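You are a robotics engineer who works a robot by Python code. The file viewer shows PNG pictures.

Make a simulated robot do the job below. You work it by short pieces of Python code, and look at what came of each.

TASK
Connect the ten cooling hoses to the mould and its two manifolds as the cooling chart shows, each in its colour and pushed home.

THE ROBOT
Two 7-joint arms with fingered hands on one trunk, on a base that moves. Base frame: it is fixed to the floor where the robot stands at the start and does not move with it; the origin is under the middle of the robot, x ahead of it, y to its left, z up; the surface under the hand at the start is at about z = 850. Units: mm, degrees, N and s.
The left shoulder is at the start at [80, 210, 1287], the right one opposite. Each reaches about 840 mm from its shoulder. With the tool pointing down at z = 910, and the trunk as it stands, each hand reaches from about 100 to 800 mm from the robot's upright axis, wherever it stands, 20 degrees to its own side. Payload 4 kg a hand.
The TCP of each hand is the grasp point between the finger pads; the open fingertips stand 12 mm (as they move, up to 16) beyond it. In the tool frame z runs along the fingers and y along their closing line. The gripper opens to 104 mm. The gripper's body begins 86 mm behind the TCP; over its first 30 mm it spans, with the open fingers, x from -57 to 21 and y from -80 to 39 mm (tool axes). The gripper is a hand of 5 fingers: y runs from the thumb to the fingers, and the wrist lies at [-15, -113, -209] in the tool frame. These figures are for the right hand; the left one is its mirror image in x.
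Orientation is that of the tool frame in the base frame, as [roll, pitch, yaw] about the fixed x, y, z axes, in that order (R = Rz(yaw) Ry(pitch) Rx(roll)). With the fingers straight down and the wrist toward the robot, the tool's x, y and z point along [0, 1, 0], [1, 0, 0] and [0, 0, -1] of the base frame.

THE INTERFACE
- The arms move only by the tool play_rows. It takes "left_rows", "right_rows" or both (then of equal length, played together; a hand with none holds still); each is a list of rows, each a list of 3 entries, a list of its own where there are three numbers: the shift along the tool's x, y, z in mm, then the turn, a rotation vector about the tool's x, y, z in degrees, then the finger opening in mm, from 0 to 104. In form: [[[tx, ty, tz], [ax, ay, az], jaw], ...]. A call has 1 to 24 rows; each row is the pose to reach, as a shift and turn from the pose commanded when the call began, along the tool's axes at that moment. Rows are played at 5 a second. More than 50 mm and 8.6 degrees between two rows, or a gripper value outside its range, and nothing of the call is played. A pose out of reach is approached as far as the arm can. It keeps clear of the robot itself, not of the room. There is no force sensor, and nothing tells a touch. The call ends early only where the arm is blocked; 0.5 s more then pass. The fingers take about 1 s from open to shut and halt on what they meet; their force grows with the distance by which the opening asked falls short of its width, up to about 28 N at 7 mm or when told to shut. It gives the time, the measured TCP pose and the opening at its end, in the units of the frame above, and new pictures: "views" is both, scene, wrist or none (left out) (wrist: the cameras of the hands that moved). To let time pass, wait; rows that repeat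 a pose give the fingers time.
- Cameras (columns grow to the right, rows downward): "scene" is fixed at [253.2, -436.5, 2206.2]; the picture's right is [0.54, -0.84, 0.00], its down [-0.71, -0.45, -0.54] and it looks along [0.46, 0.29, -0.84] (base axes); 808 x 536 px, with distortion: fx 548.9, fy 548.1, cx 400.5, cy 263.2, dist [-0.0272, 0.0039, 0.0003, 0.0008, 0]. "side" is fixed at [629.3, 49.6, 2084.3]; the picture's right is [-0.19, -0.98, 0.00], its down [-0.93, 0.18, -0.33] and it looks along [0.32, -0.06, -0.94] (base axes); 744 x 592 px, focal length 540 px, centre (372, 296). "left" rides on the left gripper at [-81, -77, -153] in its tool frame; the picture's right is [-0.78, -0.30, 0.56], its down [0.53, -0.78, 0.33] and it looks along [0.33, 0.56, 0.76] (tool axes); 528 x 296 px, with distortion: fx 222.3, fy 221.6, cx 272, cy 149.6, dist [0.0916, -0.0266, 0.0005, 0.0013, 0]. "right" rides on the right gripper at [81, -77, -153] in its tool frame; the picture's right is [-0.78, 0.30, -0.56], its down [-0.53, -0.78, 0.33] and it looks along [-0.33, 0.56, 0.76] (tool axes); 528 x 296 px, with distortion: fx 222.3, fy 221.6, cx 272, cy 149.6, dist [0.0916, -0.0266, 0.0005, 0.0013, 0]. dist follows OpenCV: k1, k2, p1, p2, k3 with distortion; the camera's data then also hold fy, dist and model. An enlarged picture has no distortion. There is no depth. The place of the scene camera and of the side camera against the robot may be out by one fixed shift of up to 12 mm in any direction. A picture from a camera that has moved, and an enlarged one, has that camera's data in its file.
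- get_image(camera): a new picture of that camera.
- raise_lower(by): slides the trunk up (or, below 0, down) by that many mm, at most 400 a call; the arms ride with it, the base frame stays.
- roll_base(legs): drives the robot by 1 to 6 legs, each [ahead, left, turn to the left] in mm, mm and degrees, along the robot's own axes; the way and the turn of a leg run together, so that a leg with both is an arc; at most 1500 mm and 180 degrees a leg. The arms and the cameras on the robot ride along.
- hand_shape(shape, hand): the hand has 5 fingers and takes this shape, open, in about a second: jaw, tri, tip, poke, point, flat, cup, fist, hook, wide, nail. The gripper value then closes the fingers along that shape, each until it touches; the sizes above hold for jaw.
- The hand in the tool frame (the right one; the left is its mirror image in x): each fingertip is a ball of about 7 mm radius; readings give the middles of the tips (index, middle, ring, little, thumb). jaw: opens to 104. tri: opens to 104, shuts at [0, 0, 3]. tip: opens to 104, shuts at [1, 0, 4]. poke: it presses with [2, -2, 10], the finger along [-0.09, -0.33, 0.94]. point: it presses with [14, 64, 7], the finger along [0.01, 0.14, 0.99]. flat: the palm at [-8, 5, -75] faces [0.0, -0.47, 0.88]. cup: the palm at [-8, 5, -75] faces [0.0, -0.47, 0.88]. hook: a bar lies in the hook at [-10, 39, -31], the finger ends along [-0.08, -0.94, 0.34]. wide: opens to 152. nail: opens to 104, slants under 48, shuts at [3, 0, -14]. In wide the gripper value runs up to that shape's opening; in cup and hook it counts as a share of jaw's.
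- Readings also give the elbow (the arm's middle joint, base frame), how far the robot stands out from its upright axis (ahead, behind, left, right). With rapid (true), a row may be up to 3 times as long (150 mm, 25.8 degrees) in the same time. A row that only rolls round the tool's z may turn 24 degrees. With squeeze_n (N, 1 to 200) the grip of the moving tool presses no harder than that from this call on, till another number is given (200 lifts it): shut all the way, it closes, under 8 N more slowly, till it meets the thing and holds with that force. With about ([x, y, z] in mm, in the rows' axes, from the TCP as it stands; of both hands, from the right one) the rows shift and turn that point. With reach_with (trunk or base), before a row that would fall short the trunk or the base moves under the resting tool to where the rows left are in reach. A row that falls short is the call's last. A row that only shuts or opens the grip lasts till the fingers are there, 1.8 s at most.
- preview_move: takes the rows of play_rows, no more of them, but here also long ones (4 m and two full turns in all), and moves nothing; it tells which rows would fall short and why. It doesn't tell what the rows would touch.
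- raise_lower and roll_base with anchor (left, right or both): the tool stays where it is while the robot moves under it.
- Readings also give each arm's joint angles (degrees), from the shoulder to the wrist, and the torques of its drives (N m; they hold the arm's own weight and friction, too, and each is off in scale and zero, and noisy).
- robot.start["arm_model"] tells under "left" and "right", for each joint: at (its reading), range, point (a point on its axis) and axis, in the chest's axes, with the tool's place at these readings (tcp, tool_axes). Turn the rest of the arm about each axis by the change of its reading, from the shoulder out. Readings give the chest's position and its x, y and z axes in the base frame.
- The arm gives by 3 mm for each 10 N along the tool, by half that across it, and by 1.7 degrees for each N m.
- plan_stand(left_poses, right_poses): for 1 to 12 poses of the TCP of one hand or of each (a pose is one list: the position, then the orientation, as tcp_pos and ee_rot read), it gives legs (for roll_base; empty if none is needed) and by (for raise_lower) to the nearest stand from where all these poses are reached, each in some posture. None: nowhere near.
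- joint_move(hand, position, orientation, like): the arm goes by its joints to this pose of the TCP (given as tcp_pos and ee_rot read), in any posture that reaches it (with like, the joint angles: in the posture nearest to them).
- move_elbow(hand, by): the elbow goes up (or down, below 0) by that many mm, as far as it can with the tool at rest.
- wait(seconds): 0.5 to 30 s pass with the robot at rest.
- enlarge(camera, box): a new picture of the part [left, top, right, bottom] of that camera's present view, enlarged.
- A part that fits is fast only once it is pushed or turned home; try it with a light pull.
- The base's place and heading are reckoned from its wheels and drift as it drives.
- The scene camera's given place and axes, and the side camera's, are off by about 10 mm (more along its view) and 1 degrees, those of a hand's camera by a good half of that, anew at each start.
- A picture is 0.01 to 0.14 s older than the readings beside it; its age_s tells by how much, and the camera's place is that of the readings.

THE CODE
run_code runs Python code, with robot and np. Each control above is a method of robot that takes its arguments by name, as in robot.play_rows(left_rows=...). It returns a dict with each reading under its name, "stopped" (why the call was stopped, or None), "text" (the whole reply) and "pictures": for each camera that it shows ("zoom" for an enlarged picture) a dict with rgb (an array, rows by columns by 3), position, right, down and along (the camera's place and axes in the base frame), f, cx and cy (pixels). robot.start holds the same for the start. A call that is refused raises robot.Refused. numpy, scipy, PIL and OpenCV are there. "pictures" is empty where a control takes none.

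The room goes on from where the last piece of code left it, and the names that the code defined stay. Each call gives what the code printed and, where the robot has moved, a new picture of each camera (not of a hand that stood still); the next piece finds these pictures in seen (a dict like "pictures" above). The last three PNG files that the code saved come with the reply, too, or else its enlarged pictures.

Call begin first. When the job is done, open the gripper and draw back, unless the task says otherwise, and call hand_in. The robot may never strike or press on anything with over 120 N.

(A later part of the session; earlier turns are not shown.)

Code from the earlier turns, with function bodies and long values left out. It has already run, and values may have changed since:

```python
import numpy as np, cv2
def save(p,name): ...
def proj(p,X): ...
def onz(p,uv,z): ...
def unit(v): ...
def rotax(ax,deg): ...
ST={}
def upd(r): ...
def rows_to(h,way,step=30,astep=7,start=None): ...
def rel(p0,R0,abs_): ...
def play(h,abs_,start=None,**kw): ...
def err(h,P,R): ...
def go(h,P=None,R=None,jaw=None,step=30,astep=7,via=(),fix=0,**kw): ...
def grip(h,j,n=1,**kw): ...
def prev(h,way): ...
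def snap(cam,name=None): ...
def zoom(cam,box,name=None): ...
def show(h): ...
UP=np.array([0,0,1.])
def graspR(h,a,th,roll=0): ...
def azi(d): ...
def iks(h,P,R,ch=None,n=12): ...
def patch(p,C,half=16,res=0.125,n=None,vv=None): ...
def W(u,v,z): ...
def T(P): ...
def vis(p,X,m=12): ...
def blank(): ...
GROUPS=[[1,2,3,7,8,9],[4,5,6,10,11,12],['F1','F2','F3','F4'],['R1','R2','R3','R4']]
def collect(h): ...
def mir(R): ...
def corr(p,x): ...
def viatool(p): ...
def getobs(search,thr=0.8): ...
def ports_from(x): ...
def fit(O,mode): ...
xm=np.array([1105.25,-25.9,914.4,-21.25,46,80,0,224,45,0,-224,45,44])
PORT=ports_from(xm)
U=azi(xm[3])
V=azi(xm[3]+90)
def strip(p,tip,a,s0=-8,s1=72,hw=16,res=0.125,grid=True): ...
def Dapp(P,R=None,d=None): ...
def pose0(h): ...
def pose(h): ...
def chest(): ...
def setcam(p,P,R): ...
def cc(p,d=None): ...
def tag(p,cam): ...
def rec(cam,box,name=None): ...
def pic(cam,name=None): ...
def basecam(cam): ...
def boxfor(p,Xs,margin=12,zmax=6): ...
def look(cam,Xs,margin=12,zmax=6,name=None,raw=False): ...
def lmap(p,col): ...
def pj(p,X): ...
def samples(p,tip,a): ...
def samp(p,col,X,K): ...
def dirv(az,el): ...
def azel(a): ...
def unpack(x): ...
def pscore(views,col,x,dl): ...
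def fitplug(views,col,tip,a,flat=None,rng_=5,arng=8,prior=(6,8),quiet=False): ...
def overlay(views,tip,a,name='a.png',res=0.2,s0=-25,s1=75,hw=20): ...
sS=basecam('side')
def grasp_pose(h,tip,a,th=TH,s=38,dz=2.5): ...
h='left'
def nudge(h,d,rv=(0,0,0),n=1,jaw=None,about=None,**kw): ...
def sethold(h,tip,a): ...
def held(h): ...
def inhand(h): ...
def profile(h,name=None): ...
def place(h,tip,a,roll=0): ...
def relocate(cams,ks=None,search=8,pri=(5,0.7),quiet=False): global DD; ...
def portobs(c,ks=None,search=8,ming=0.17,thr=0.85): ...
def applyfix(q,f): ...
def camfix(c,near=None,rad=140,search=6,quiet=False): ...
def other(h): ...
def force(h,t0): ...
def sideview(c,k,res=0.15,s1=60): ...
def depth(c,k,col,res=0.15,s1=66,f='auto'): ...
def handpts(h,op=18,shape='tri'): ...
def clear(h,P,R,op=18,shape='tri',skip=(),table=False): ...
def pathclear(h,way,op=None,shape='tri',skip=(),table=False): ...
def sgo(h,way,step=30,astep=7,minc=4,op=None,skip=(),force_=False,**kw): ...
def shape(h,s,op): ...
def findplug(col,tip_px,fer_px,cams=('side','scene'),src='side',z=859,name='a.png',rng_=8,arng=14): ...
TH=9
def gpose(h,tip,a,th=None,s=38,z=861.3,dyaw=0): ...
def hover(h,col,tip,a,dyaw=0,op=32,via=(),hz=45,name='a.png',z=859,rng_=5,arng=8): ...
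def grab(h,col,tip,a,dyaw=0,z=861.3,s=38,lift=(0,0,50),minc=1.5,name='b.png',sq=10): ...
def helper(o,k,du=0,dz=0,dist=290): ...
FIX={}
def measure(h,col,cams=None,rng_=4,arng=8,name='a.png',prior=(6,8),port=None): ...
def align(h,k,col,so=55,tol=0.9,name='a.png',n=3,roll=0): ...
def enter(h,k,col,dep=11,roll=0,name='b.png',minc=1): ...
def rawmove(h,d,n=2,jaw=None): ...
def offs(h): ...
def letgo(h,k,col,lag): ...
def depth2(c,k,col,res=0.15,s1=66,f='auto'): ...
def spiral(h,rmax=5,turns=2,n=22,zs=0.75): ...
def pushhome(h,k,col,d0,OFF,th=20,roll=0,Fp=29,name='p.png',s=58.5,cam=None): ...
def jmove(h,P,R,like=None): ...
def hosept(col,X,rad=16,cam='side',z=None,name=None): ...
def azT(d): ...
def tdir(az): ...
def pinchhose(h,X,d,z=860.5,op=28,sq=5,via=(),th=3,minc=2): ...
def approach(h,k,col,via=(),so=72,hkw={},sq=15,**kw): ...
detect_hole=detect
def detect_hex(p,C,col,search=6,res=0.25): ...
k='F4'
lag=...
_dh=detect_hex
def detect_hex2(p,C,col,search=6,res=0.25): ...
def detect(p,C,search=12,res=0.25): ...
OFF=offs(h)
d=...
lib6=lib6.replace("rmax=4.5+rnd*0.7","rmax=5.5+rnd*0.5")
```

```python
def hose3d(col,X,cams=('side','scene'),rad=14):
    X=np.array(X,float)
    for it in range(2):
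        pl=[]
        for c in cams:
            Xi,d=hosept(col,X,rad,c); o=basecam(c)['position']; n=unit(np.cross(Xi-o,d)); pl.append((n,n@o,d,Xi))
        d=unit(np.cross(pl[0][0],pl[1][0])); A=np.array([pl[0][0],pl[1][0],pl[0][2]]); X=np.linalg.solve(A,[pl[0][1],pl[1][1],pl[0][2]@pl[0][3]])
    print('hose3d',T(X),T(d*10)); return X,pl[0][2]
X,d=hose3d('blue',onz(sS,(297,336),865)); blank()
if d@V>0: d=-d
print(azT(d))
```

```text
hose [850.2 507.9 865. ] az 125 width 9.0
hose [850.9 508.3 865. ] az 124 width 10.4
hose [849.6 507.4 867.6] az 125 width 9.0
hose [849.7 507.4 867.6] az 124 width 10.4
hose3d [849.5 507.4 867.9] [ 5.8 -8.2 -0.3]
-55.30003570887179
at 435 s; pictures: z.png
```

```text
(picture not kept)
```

```python
pinchhose(h,X,d,z=868.0,op=26,sq=8)
nudge(h,-d*50+UP*8,n=5); nudge(h,-d*55+UP*35,n=5); print(ST[h+'_gripper_width'])
save(rec('scene',[320,195,455,285]),'a.png')
p,R=pose(h)
sgo(h,[(W(770,590,905),rotax(UP,-35)@R),(W(785,520,880),rotax(UP,-30)@R)],step=10,astep=5); print(ST[h+'_gripper_width'])
```

```text
hose width 0.0 [[-10.2, 6.5, 5.1], [8.3, 5.8, 4.2], [-0.2, -13.9, 4.4]] [850.  508.3 866.2]
0.0
0.0
at 448 s; pictures: scene, left, side, a.png
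```

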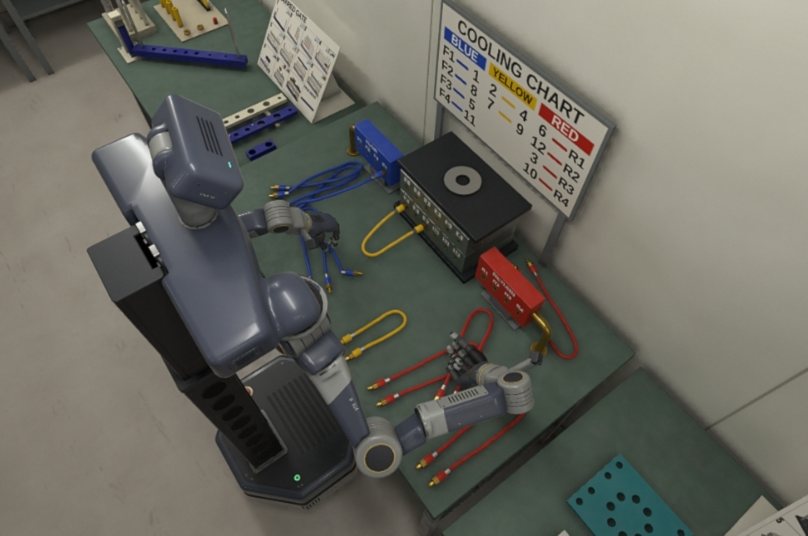

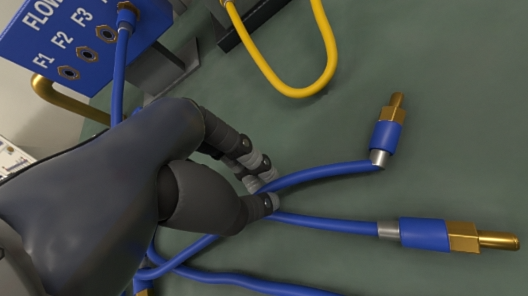

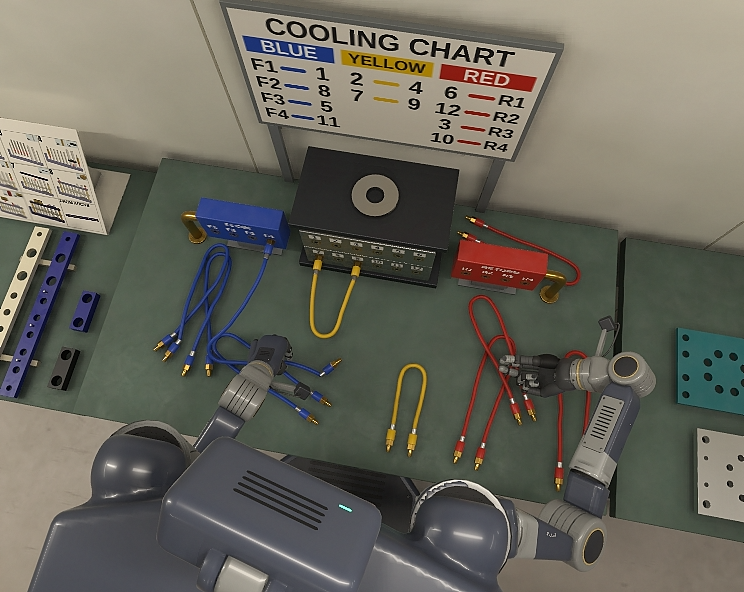

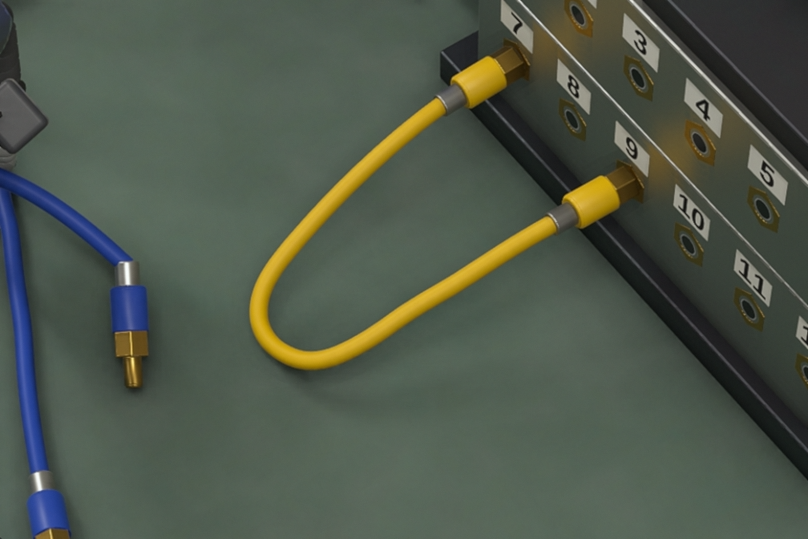

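```python
nudge(h,W(0,0,-7),n=2); grip(h,28,2); nudge(h,W(0,0,70),n=4)
sgo(h,[(W(830,640,1010),graspR(h,tdir(-60),10))])
sgo('right',[helper('right',11,dist=170)])
def drive(du,dv,turn=0):
    r=upd(robot.roll_base(legs=[[du,dv,turn]])); print('base',T(Dapp(np.r_[ST['robot x, y, heading'][:2],0])),ST['robot x, y, heading'][2]); upd(robot.wait(seconds=0.5))
drive(0,-100)
f=camfix('right'); f=camfix('left')
tip,a_=findplug('blue',(341,359),(324,372),name='c.png',rng_=10)
```

```text
base [447.9 265.1   0. ] -21.1
  fix right [-1.1 -0.8 -0.1] [0.05, 0.02, -0.17] [(8, 0.73), (3, 0.76), (4, 0.77), (10, 0.79), (5, 0.85), (6, 0.84), (11, 0.83), (12, 0.87), ('R1', 0.98), ('R2', 0.98), ('R3', 0.98)] res 0.18
  fix left [ 0.7 -0.8  0.3] [-0.13, -0.02, -0.2] [(8, 0.92), (10, 0.92), ('F1', 0.99), ('F2', 0.99), ('F3', 0.99)] res 0.05
plug tip [818.6 396.5 858.9] az -40.1 el -0.1 sd [0.1 0.1 0.1 0.2 0.3] [('side', 60, 0.13), ('scene', 58, 0.09)]
at 457 s; pictures: scene, right, left, side, c.png
```

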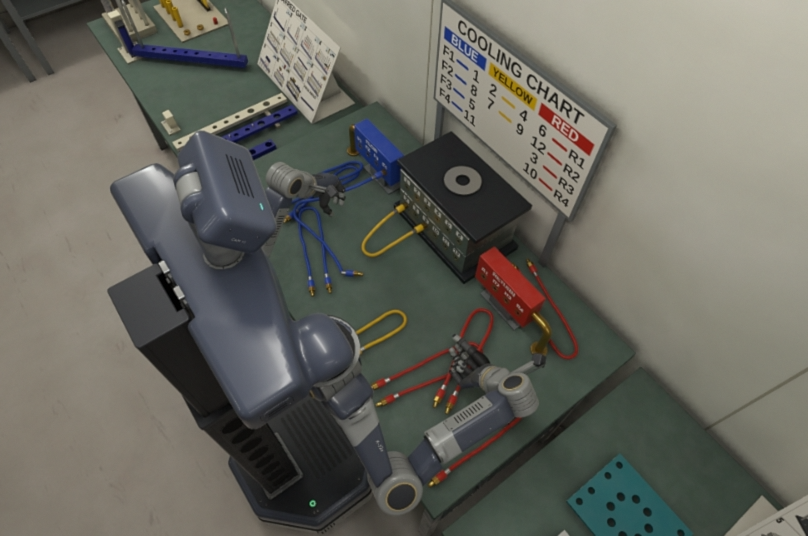

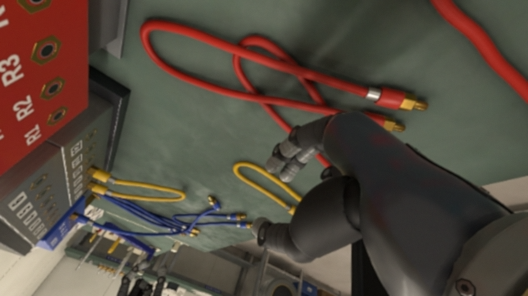

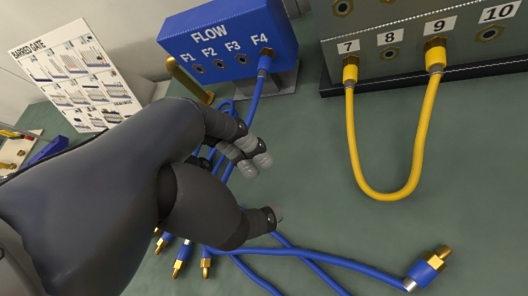

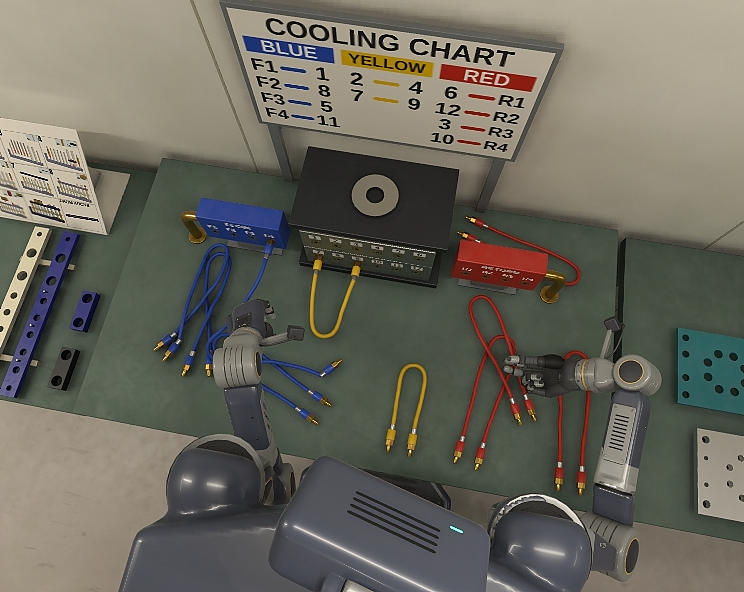

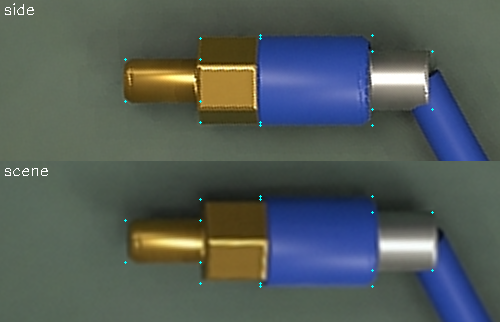

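```python
tip,a_=hover(h,'blue',tip,a_,name='c.png')
ok=grab(h,'blue',tip,a_,lift=(0,0,60)); k=11
if ok:
    approach(h,k,'blue',hkw=dict(dist=270))
    if align(h,k,'blue',so=62): d,lag=enter(h,k,'blue')
```

```text
plug tip [817.2 398.  859. ] az -40.1 el 0.0 sd [0.1 0.1 0.1 0.3 0.3] [('left', 53, 0.12)]
  at [788.8 422.7 863. ] err [-1.1  0.1 -1.7]
  width 10.7 11.0 [[-8.8, 10.9, 5.2], [8.9, 11.8, 4.7], [-0.5, -17.6, 3.2]]
  fix left [-0.3 -1.6  1.2] [-0.05, -0.15, -0.27] [(8, 0.78), (10, 0.74), (5, 0.79), (6, 0.87), (11, 0.84), (12, 0.84)] res 0.08
  fix right [-1.  -0.4 -0.5] [0.01, 0.01, -0.15] [(8, 0.78), (3, 0.72), (4, 0.77), (10, 0.8), (5, 0.87), (6, 0.83), (11, 0.83), (12, 0.87)] res 0.07
plug tip [968.  298.8 913.9] az -5.8 el 0.6 sd [0.1 0.2 0.2 0.4 0.6] [('left', 50, 0.17), ('right', 37, 0.05)]
   sleeve mid in tool [-1.  -3.8  4.7] tilt 8.4 yaw -5.8 w 11.2
   tip-port [-71.5  -8.6  -0.5]
  fix left [ 0.9 -1.8  0.5] [0.01, -0.08, -0.08] [(6, 0.85), (11, 0.73), (12, 0.77)] res 0.11
  fix right [-1.  -0.2 -0.5] [-0.0, 0.01, -0.16] [(8, 0.77), (3, 0.75), (4, 0.76), (10, 0.81), (5, 0.88), (6, 0.84), (11, 0.85), (12, 0.88)] res 0.09
plug tip [977.6 306.4 914.1] az -0.8 el 1.1 sd [0.1 0.1 0.3 0.4 0.7] [('left', 50, 0.15), ('right', 36, 0.12)]
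   sleeve mid in tool [-2.  -5.7  5.1] tilt 7.2 yaw -6.4 w 11.2
   tip-port [-61.9  -1.1  -0.3]
  clear (14.7, 'top')
plug tip [1037.3  307.4  914.6] az -9.5 el 2.0 sd [1.4 2.2 1.  1.4 0.6] [('right', 36, 0.09)]
  gap 2.2 dz -0.2
  enter [(np.float64(5.2), 5.3, 0, 0, 1), (np.float64(9.2), 7.1, 4, -1, 2), (np.float64(12.2), 9.6, 7, -1, 2), (np.float64(14.2), 11.6, 6, 0, 1), (np.float64(16.2), 12.0, 8, -1, 2), (np.float64(18.2), 13.4, 11, 0, 2)] depth 10.1
at 475 s; pictures: scene, right, left, side, c.png, a.png, b.png
```

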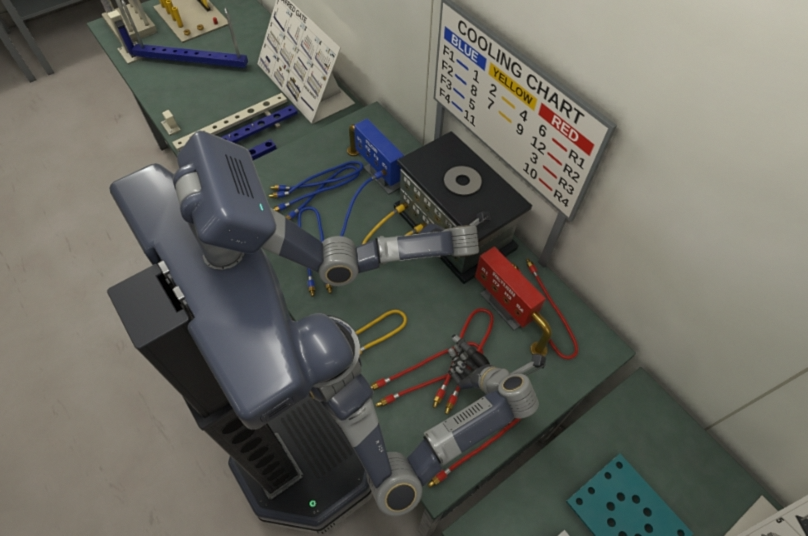

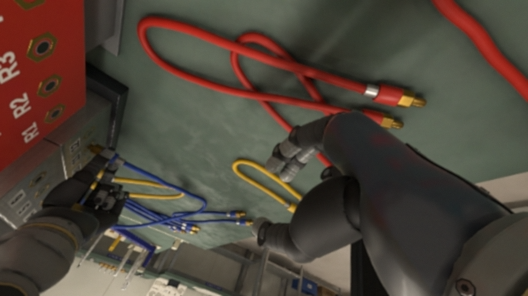

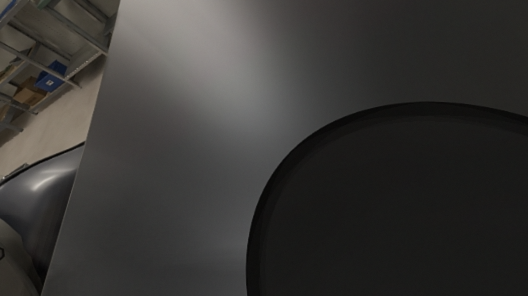

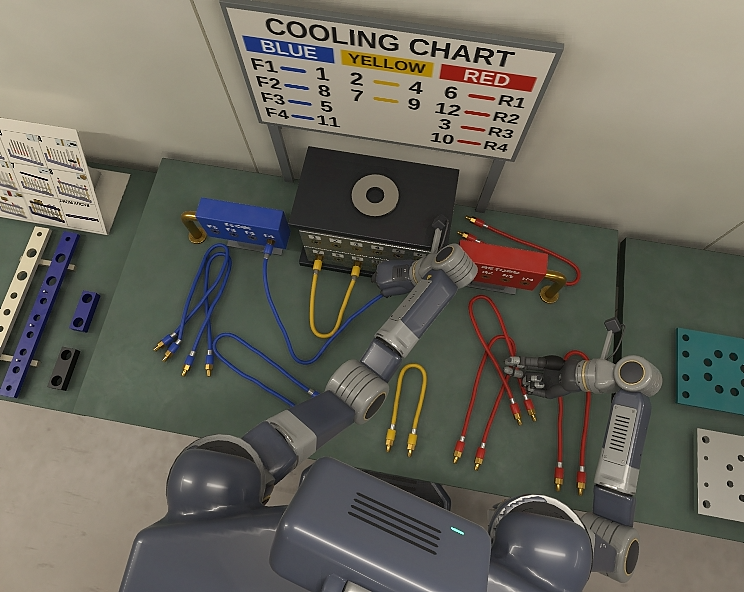

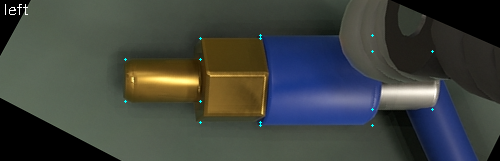

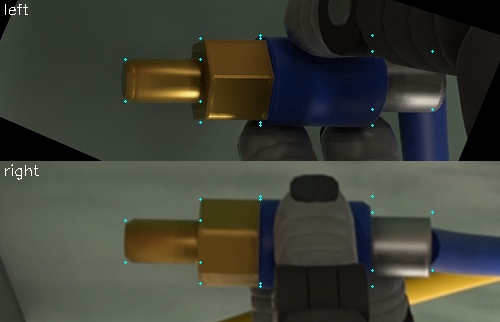

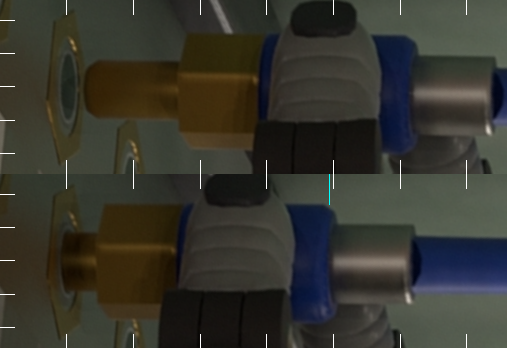

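```python
OFF=offs(h); print(T(OFF))
d=letgo(h,k,'blue',lag)
if d>6: d=pushhome(h,k,'blue',d,OFF)
```

```text
[ 1.2 -1.6  0.4]
  released depth 10.6
  pinch err [-0.2 -0.8  1.3] w 2.6 [[-1.0, 7.8, 4.1], [0.4, -9.9, 3.4]] [ 0.6 -0.3  1.9]
   [('push', 15.6, 3.9, [26.0, -2.0, 7.0], np.float64(9.4)), ('wig', 9.0, [15.0, 0.0, 9.0]), ('push', 21.1, 10.2, [26.0, -1.0, 10.0], np.float64(14.8)), ('wig', 10.4, [26.0, 1.0, 14.0]), ('push', 21.1, 10.4, [26.0, 1.0, 14.0], np.float64(14.8)), ('wig', 12.8, [22.0, 3.0, 20.0]), ('push', 24.1, 13.3, [28.0, 1.0, 19.0], np.float64(15.0))] [[-1.9, 4.8, 3.0], [2.9, -5.6, 0.7]]
  DEPTH 11 15.8 15.1
at 511 s; pictures: scene, left, side, p.png
```

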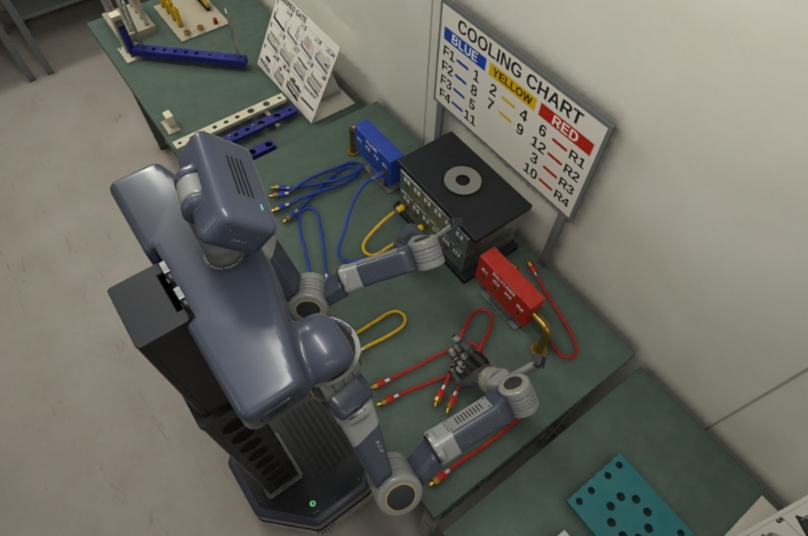

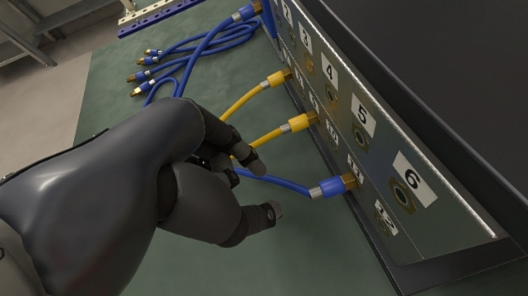

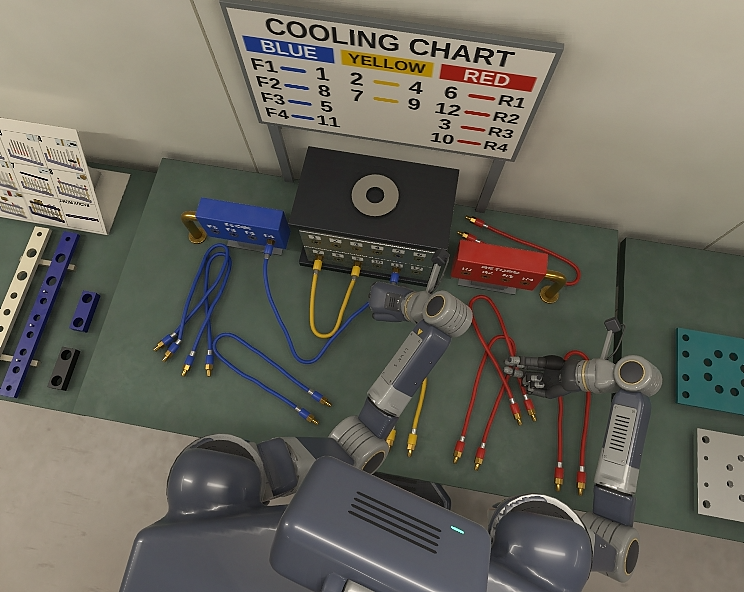

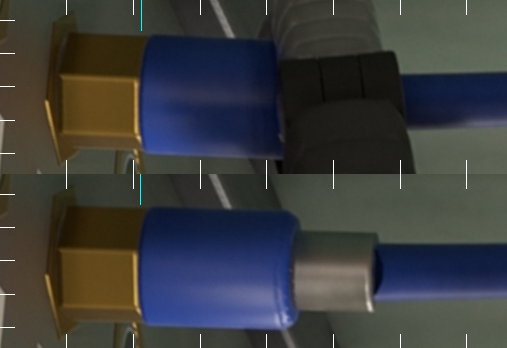

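```python
lib6=lib6.replace("if d>=14.8 and rnd>0 or d>=15.1: break","if d>=14.5: break"); open('lib6.py','w').write(lib6); exec(lib6)
sgo('left',[(W(880,480,1040),graspR('left',tdir(-40),15))]); shape('left','tri',20)
sgo('left',[helper('left',10,dz=30,dist=270)]); show('left')
h='right'
sgo(h,[(W(850,-100,1080),graspR(h,tdir(60),10,roll=30)),(W(820,-200,1060),graspR(h,tdir(110),10))]); grip(h,32); show(h)
save(rec('side',[440,280,600,480]),'a.png'); save(rec('scene',[365,290,545,430]),'b.png')
```

```text
left [1018.2  271.2 1014.6] [-94.4   0.2 158.7] w 18.7 q [  16.7   83.   112.    65.4  -86.8 -115.3    6.9] elb [958.5, 212.7, 1261.4]
right [ 692.8 -480.8 1062.3] [179.8  -9.6  88.8] w 29.6 q [ 99.6  61.  -63.3  90.5  88.9 -89.  -33.2] elb [368.3, -348.8, 1138.1]
at 525 s; pictures: scene, right, left, side, a.png, b.png
```

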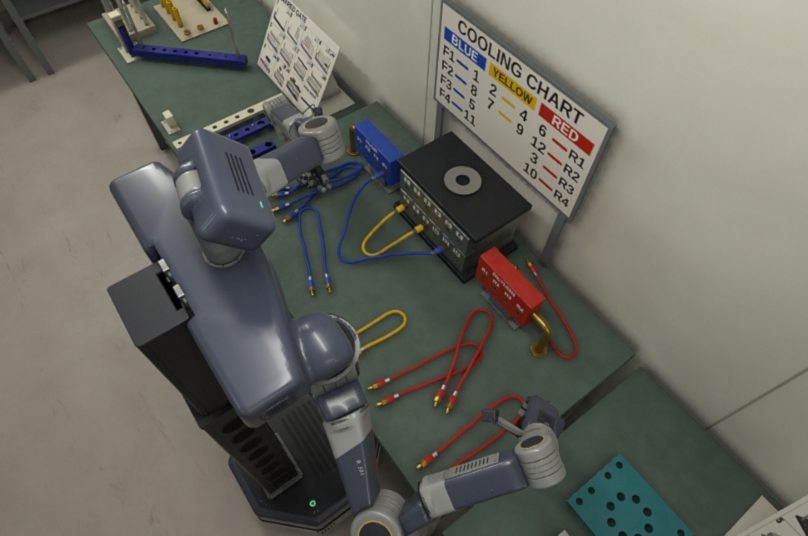

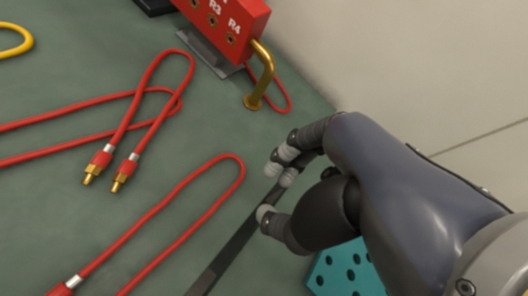

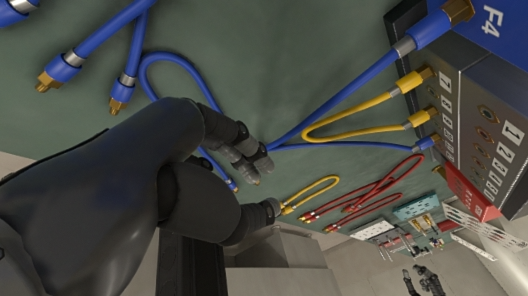

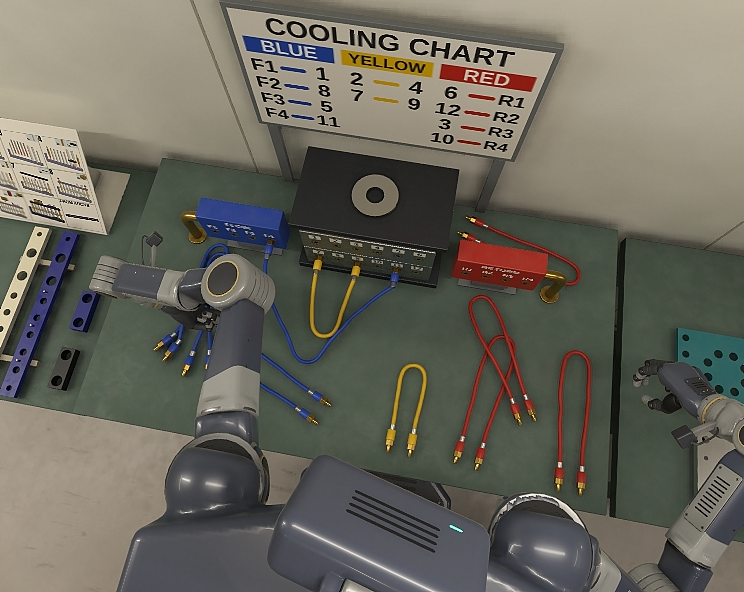

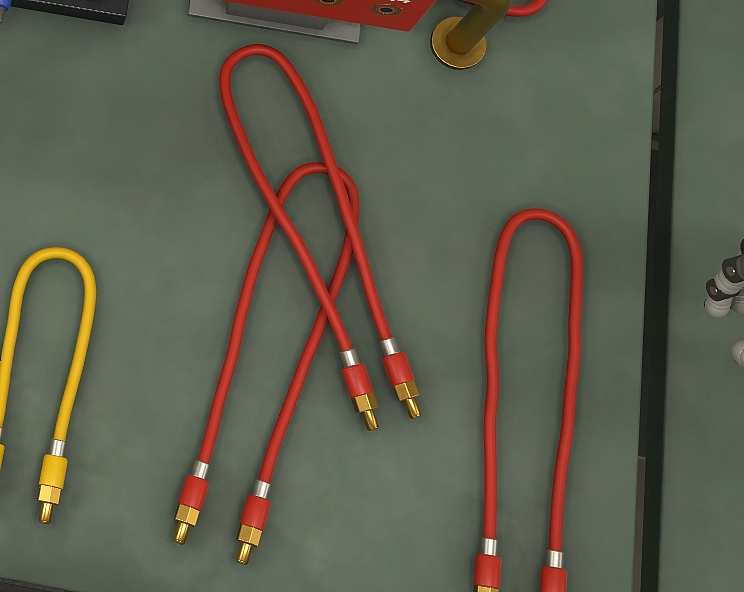

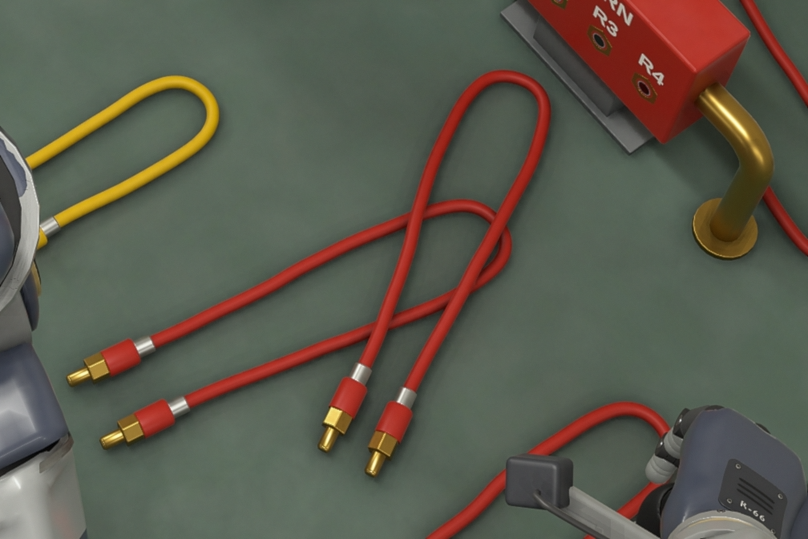

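```python
tip,a_=findplug('red',(520,425),(512,401),name='c.png')
P,R=gpose(h,tip,a_); k=10
Rz=lambda az:graspR(h,tdir(az),TH)
way=[(P+UP*45,R,None),(P,R,None),(P+UP*70,R,None),(W(760,70,960),Rz(140),None),(W(780,200,970),Rz(80),None),(W(850,320,965),Rz(25),None),(W(930,353,955),Rz(0),None),(W(1016,353,918),Rz(0),None)]
print(prev(h,way).split('\n')[0])
```

```text
plug tip [744.  -23.4 860.1] az -154.2 el -3.0 sd [0.1 0.1 0.3 0.2 0.8] [('side', 60, 0.17), ('scene', 49, 0.21)]
right hand would fall short: row 10, 11 (row 10: joint 1, 2 at its end (1 is at the shoulder); short by 15.0 mm and 4.0 degrees; the last pose is in reach with the trunk moved by -150.0 mm; with reach_with the robot looks for a place from which the rows are in reach)
at 525 s; pictures: scene, side, c.png
```

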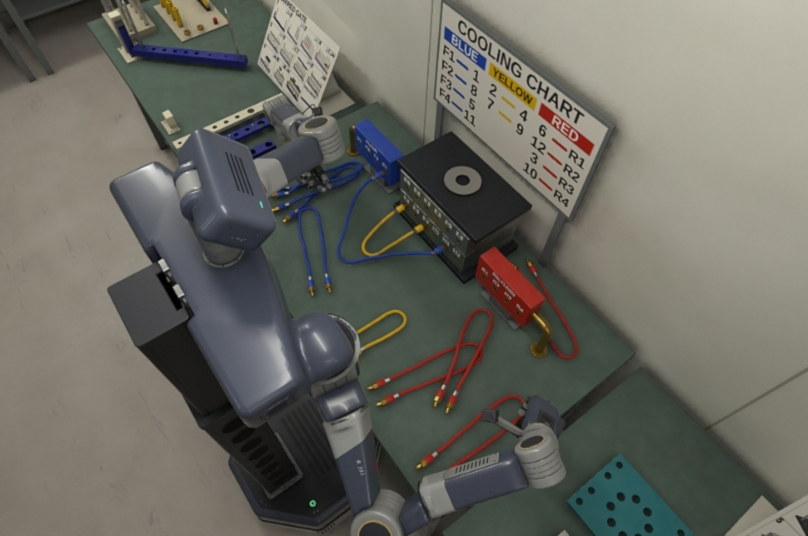

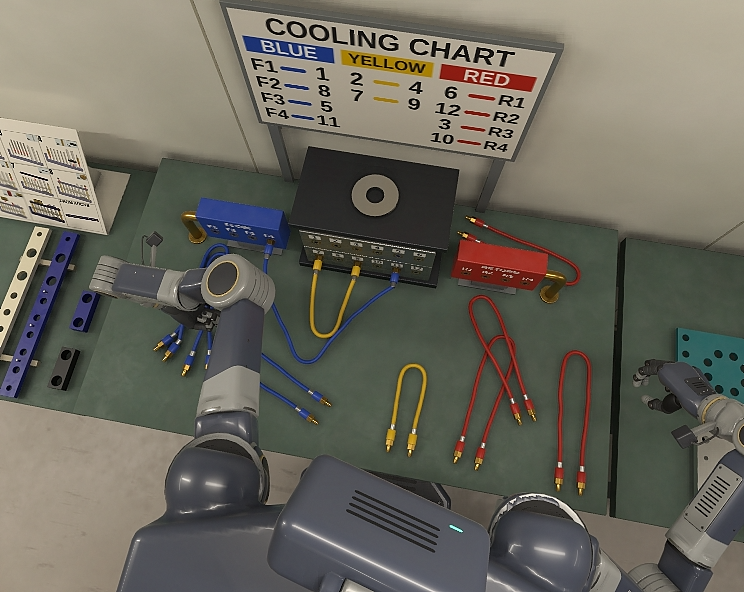

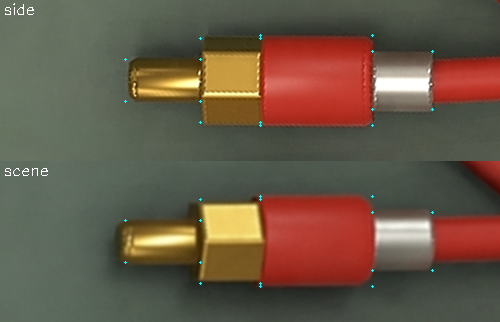

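```python
Ph,Rh=helper('left',12,dz=30,dist=280)
sgo('left',[(pose('left')[0]+UP*120,None)])
jmove('left',Ph+UP*120,Rh,like=[73,27,-62,94,75,-105,98]); sgo('left',[(Ph,Rh)]); show('left')
k=12
tip,a_=hover(h,'red',tip,a_,op=26,name='c.png',z=860.5)
tip=tip+graspR(h,a_,0)[:,1]*1.5
ok=grab(h,'red',tip,a_,lift=(0,0,70))
```

```text
left [ 987.5  196.6 1013.6] [-94.6   0.4 158.8] w 18.7 q [ 84.4  55.3 -81.1  81.9 102.9 -96.   87.6] elb [759.9, 481.8, 1118.3]
plug tip [745.6 -24.6 860.5] az -151.9 el -0.0 sd [0.2 0.1 0.1 0.3 0.3] [('right', 50, 0.09)]
  at [778.   -5.6 862.7] err [ 0.9  0.4 -1.4]
  width 11.6 11.4 [[9.3, 10.9, 3.6], [-7.9, 12.0, 3.0], [-1.4, -15.6, 3.3]]
at 544 s; pictures: scene, right, left, side, c.png, b.png
```

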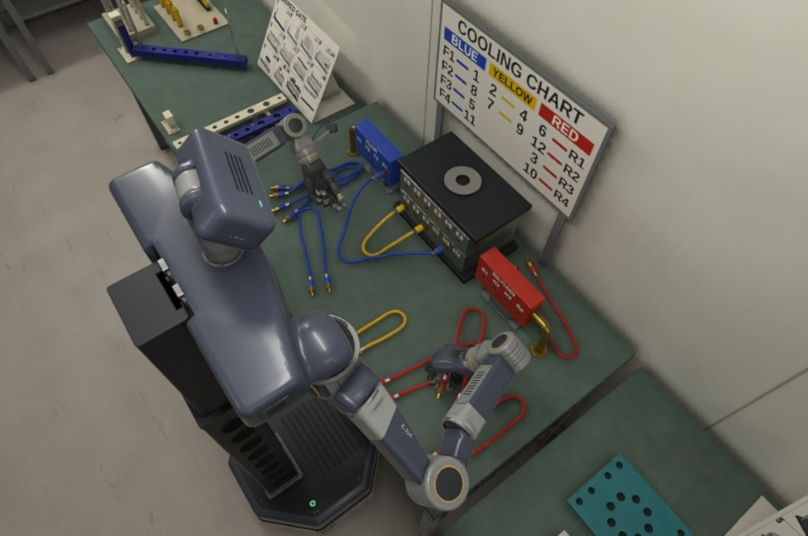

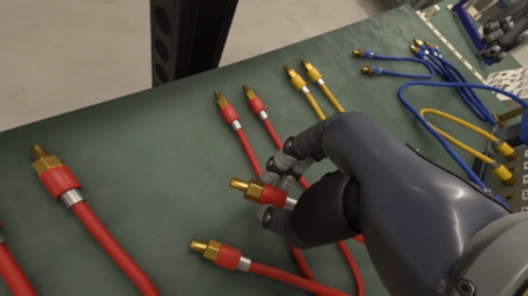

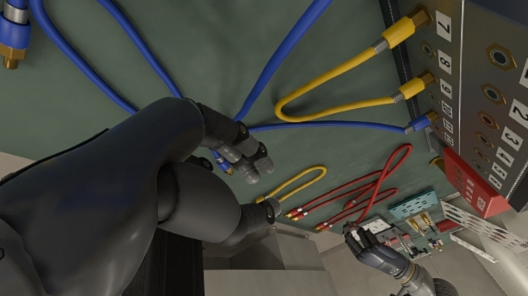

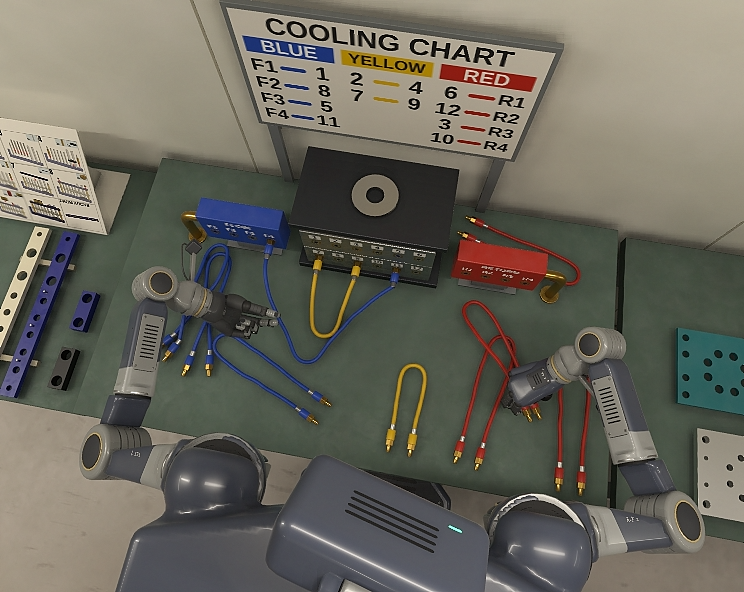

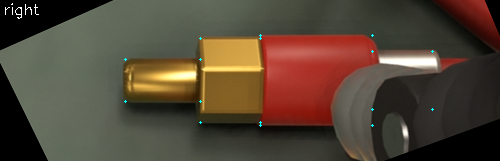

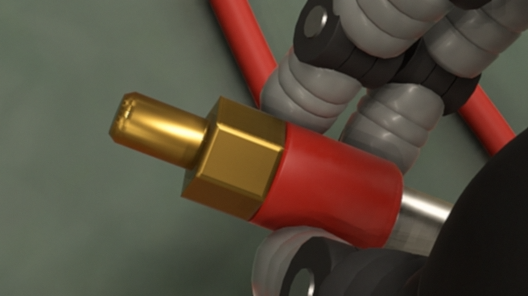

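```python
grip(h,0,2,squeeze_n=15)
way=[(W(720,40,935),Rz(160),None),(W(715,160,940),Rz(115),None),(W(750,290,945),Rz(70),None),(W(830,320,950),Rz(25),None),(W(900,275,945),Rz(0),None)]
print(prev(h,way).split('\n')[0])
sgo(h,way,step=15,astep=6); print(ST[h+'_gripper_width']); show(h)
```

```text
right hand would fall short: row 4, 5 (row 4: joint 7 at its end (1 is at the shoulder); short by 6.0 mm and 26.0 degrees; another posture of the arm reaches the last pose; with reach_with the robot looks for a place from which the rows are in reach)
Traceback (most recent call last):
  File "code85", line 5, in <module>
    sgo(h,way,step=15,astep=6); print(ST[h+'_gripper_width']); show(h)
    ~~~^^^^^^^^^^^^^^^^^^^^^^^
RuntimeError: reach: right hand would fall short: row 4, 5 (row 4: joint 7 at its end (1 is at the shoulder); short by 6.0 mm and 26.0 degrees; another posture of the arm reaches the last pose; with reach_with the robot looks for a place from which the rows are in reach)
at 545 s; pictures: scene, side
```

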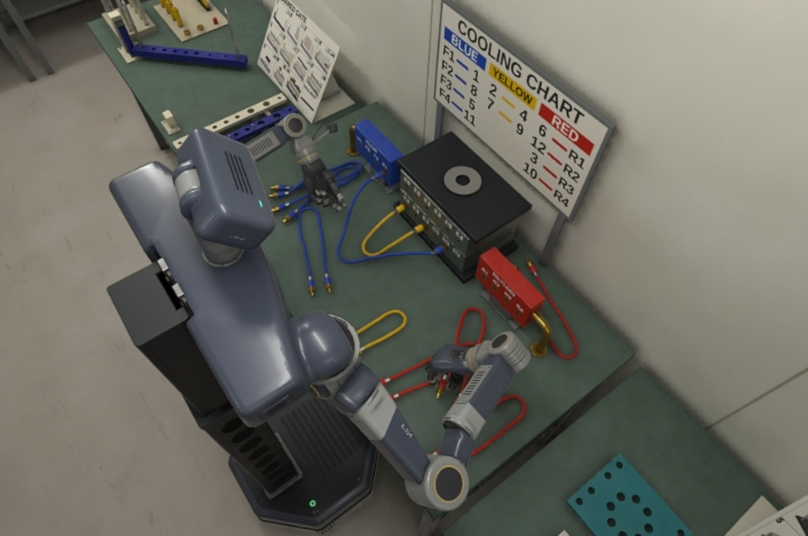

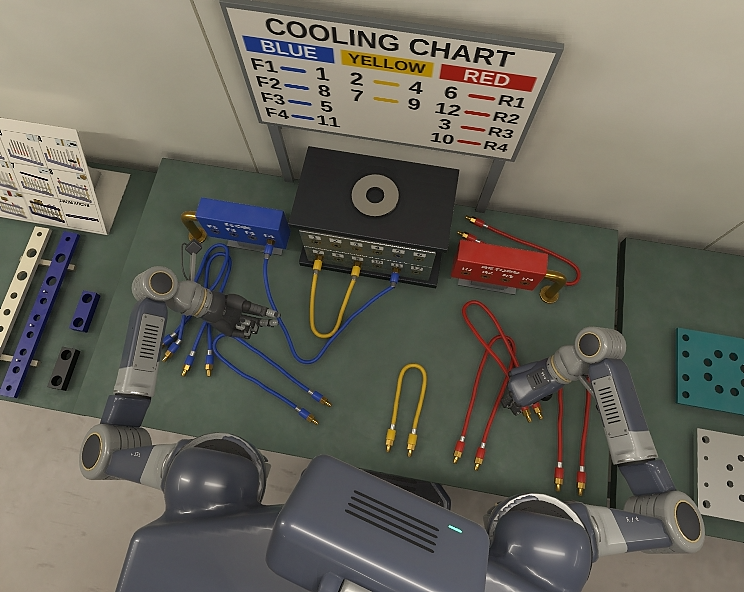

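```python
show(h)
sgo(h,[(W(720,40,935),Rz(160)),(W(740,130,940),Rz(115))],step=15,astep=6); show(h)
upd(robot.move_elbow(hand=h,by=-200)); show(h)
way=[(W(770,270,945),Rz(70),None),(W(840,300,950),Rz(25),None),(W(900,275,945),Rz(0),None),(W(1016,261,918),Rz(0),None)]
print(prev(h,way).split('\n')[0],ST[h+'_gripper_width'])
```

```text
right [ 722.6 -286.5  930.1] [ 179.9   -9.  -173.3] w 11.4 q [  72.    59.9  -92.8   88.9   95.6 -100.3  -94. ] elb [482.6, -397.7, 1142.8]
right [ 737.1 -146.5  941.3] [-179.7   -8.7   93.9] w 12.2 q [ 104.    54.2 -134.6  134.6   28.4  -53.1   25.8] elb [357.9, -334.9, 1128.4]
right [ 736.7 -146.8  941.3] [-179.7   -8.7   94. ] w 12.2 q [ 106.5   52.2 -134.8  134.6   29.2  -54.5   22.5] elb [357.1, -323.4, 1120.6]
every row is in reach 12.2
at 550 s; pictures: scene, right, side
```

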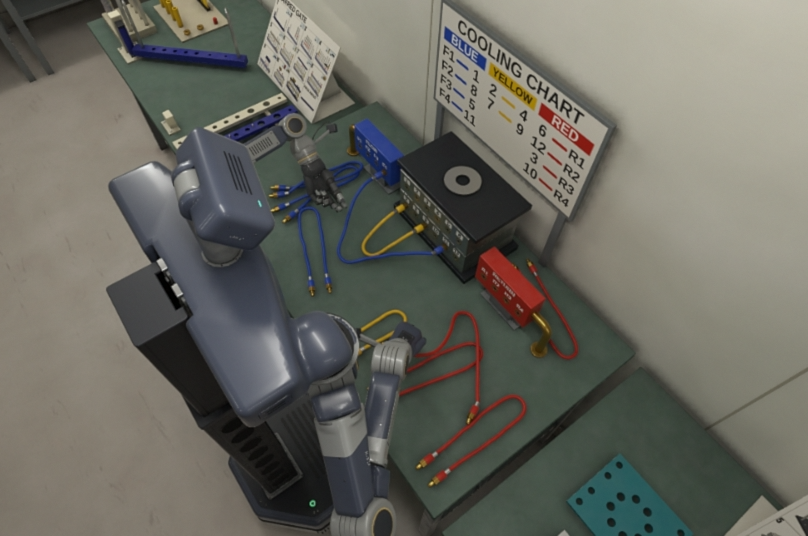

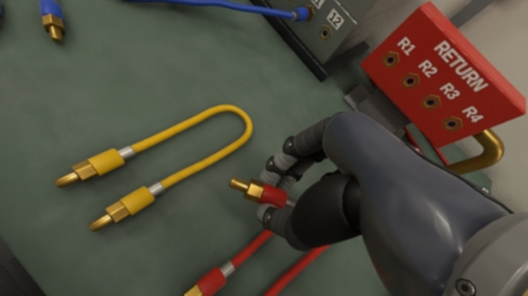

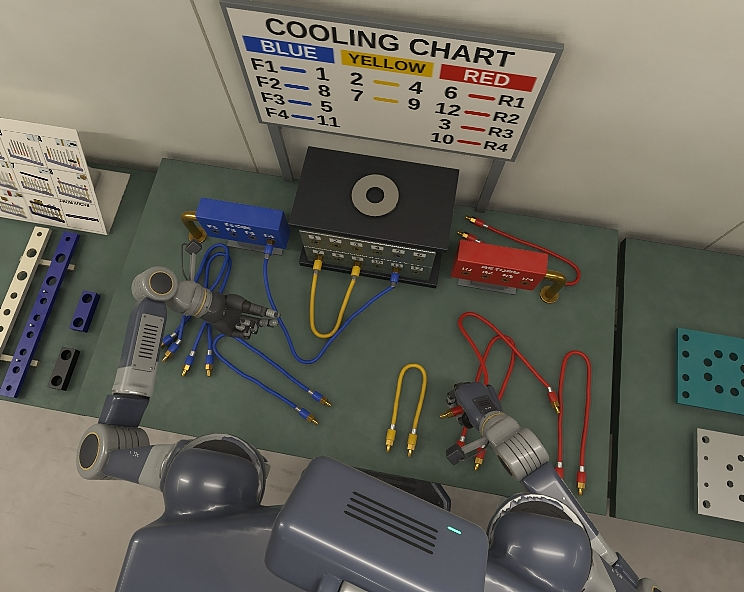

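```python
Rp=lambda az,el:graspR(h,dirv(xm[3]+az,el),TH)
way1=[(W(760,200,1020),Rp(95,20),None),(W(780,220,1170),Rp(75,40),None),(W(760,220,1190),Rp(60,45),None)]
way2=[(W(840,250,1100),Rp(30,30),None),(W(905,265,980),Rp(5,5),None),(W(925,261,940),Rz(0),None),(W(1016,261,918),Rz(0),None)]
print(prev(h,way1+way2).split('\n')[0])
```

```text
right hand would fall short: row 2, 3, 4, 5 (row 2: the arm would meet the robot's body; short by 125.0 mm and 23.0 degrees; another posture of the arm reaches the last pose; with reach_with the robot looks for a place from which the rows are in reach)
at 550 s; pictures: scene, side
```

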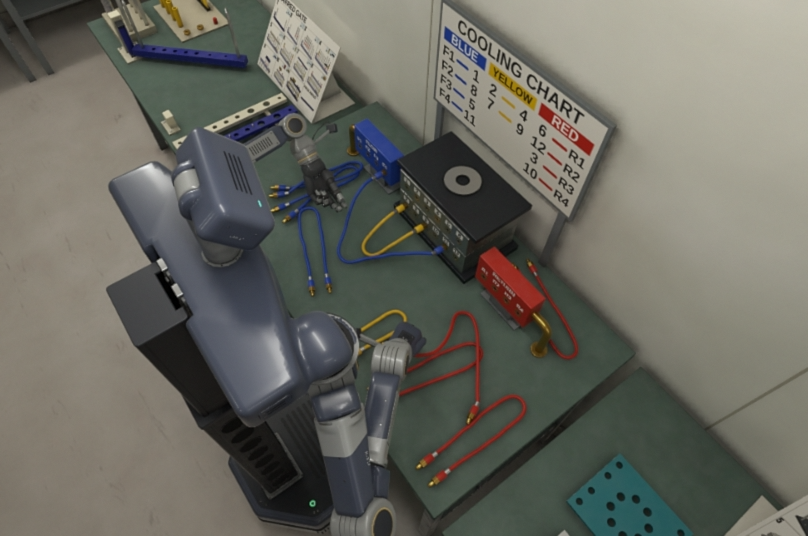

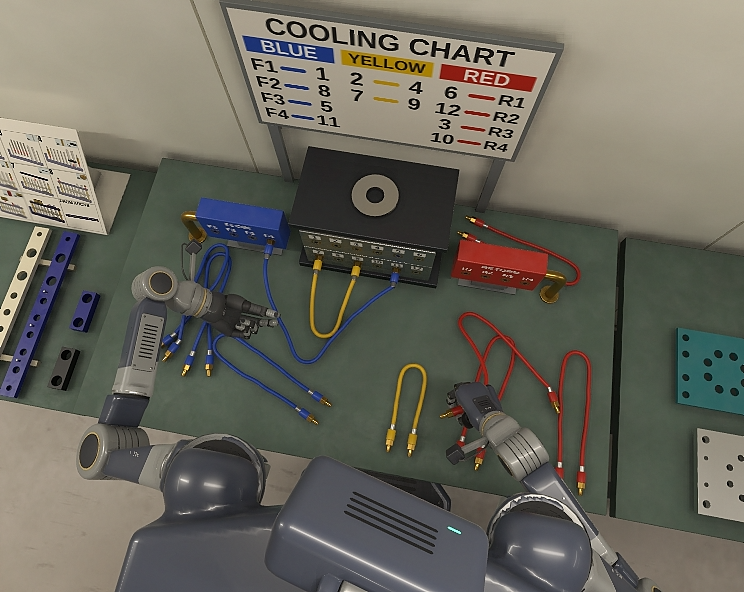

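```python
sgo(h,[(W(750,220,1010),Rp(85,20))],step=15,astep=5); print(ST[h+'_gripper_width'])
upd(robot.raise_lower(by=165)); print(ST[h+'_gripper_width']); show(h)
t,a2=held(h); save(look(h,[t+a2*15,t-a2*70],margin=8),'a.png')
```

```text
11.5
11.8
right [ 781.   -69.2 1174.7] [179.8 -29.   63.7] w 11.8 q [  86.7   39.1 -136.8  142.7   -1.4  -73.5   81.5] elb [441.2, -325.8, 1230.3]
at 554 s; pictures: scene, right, left, side, a.png
```

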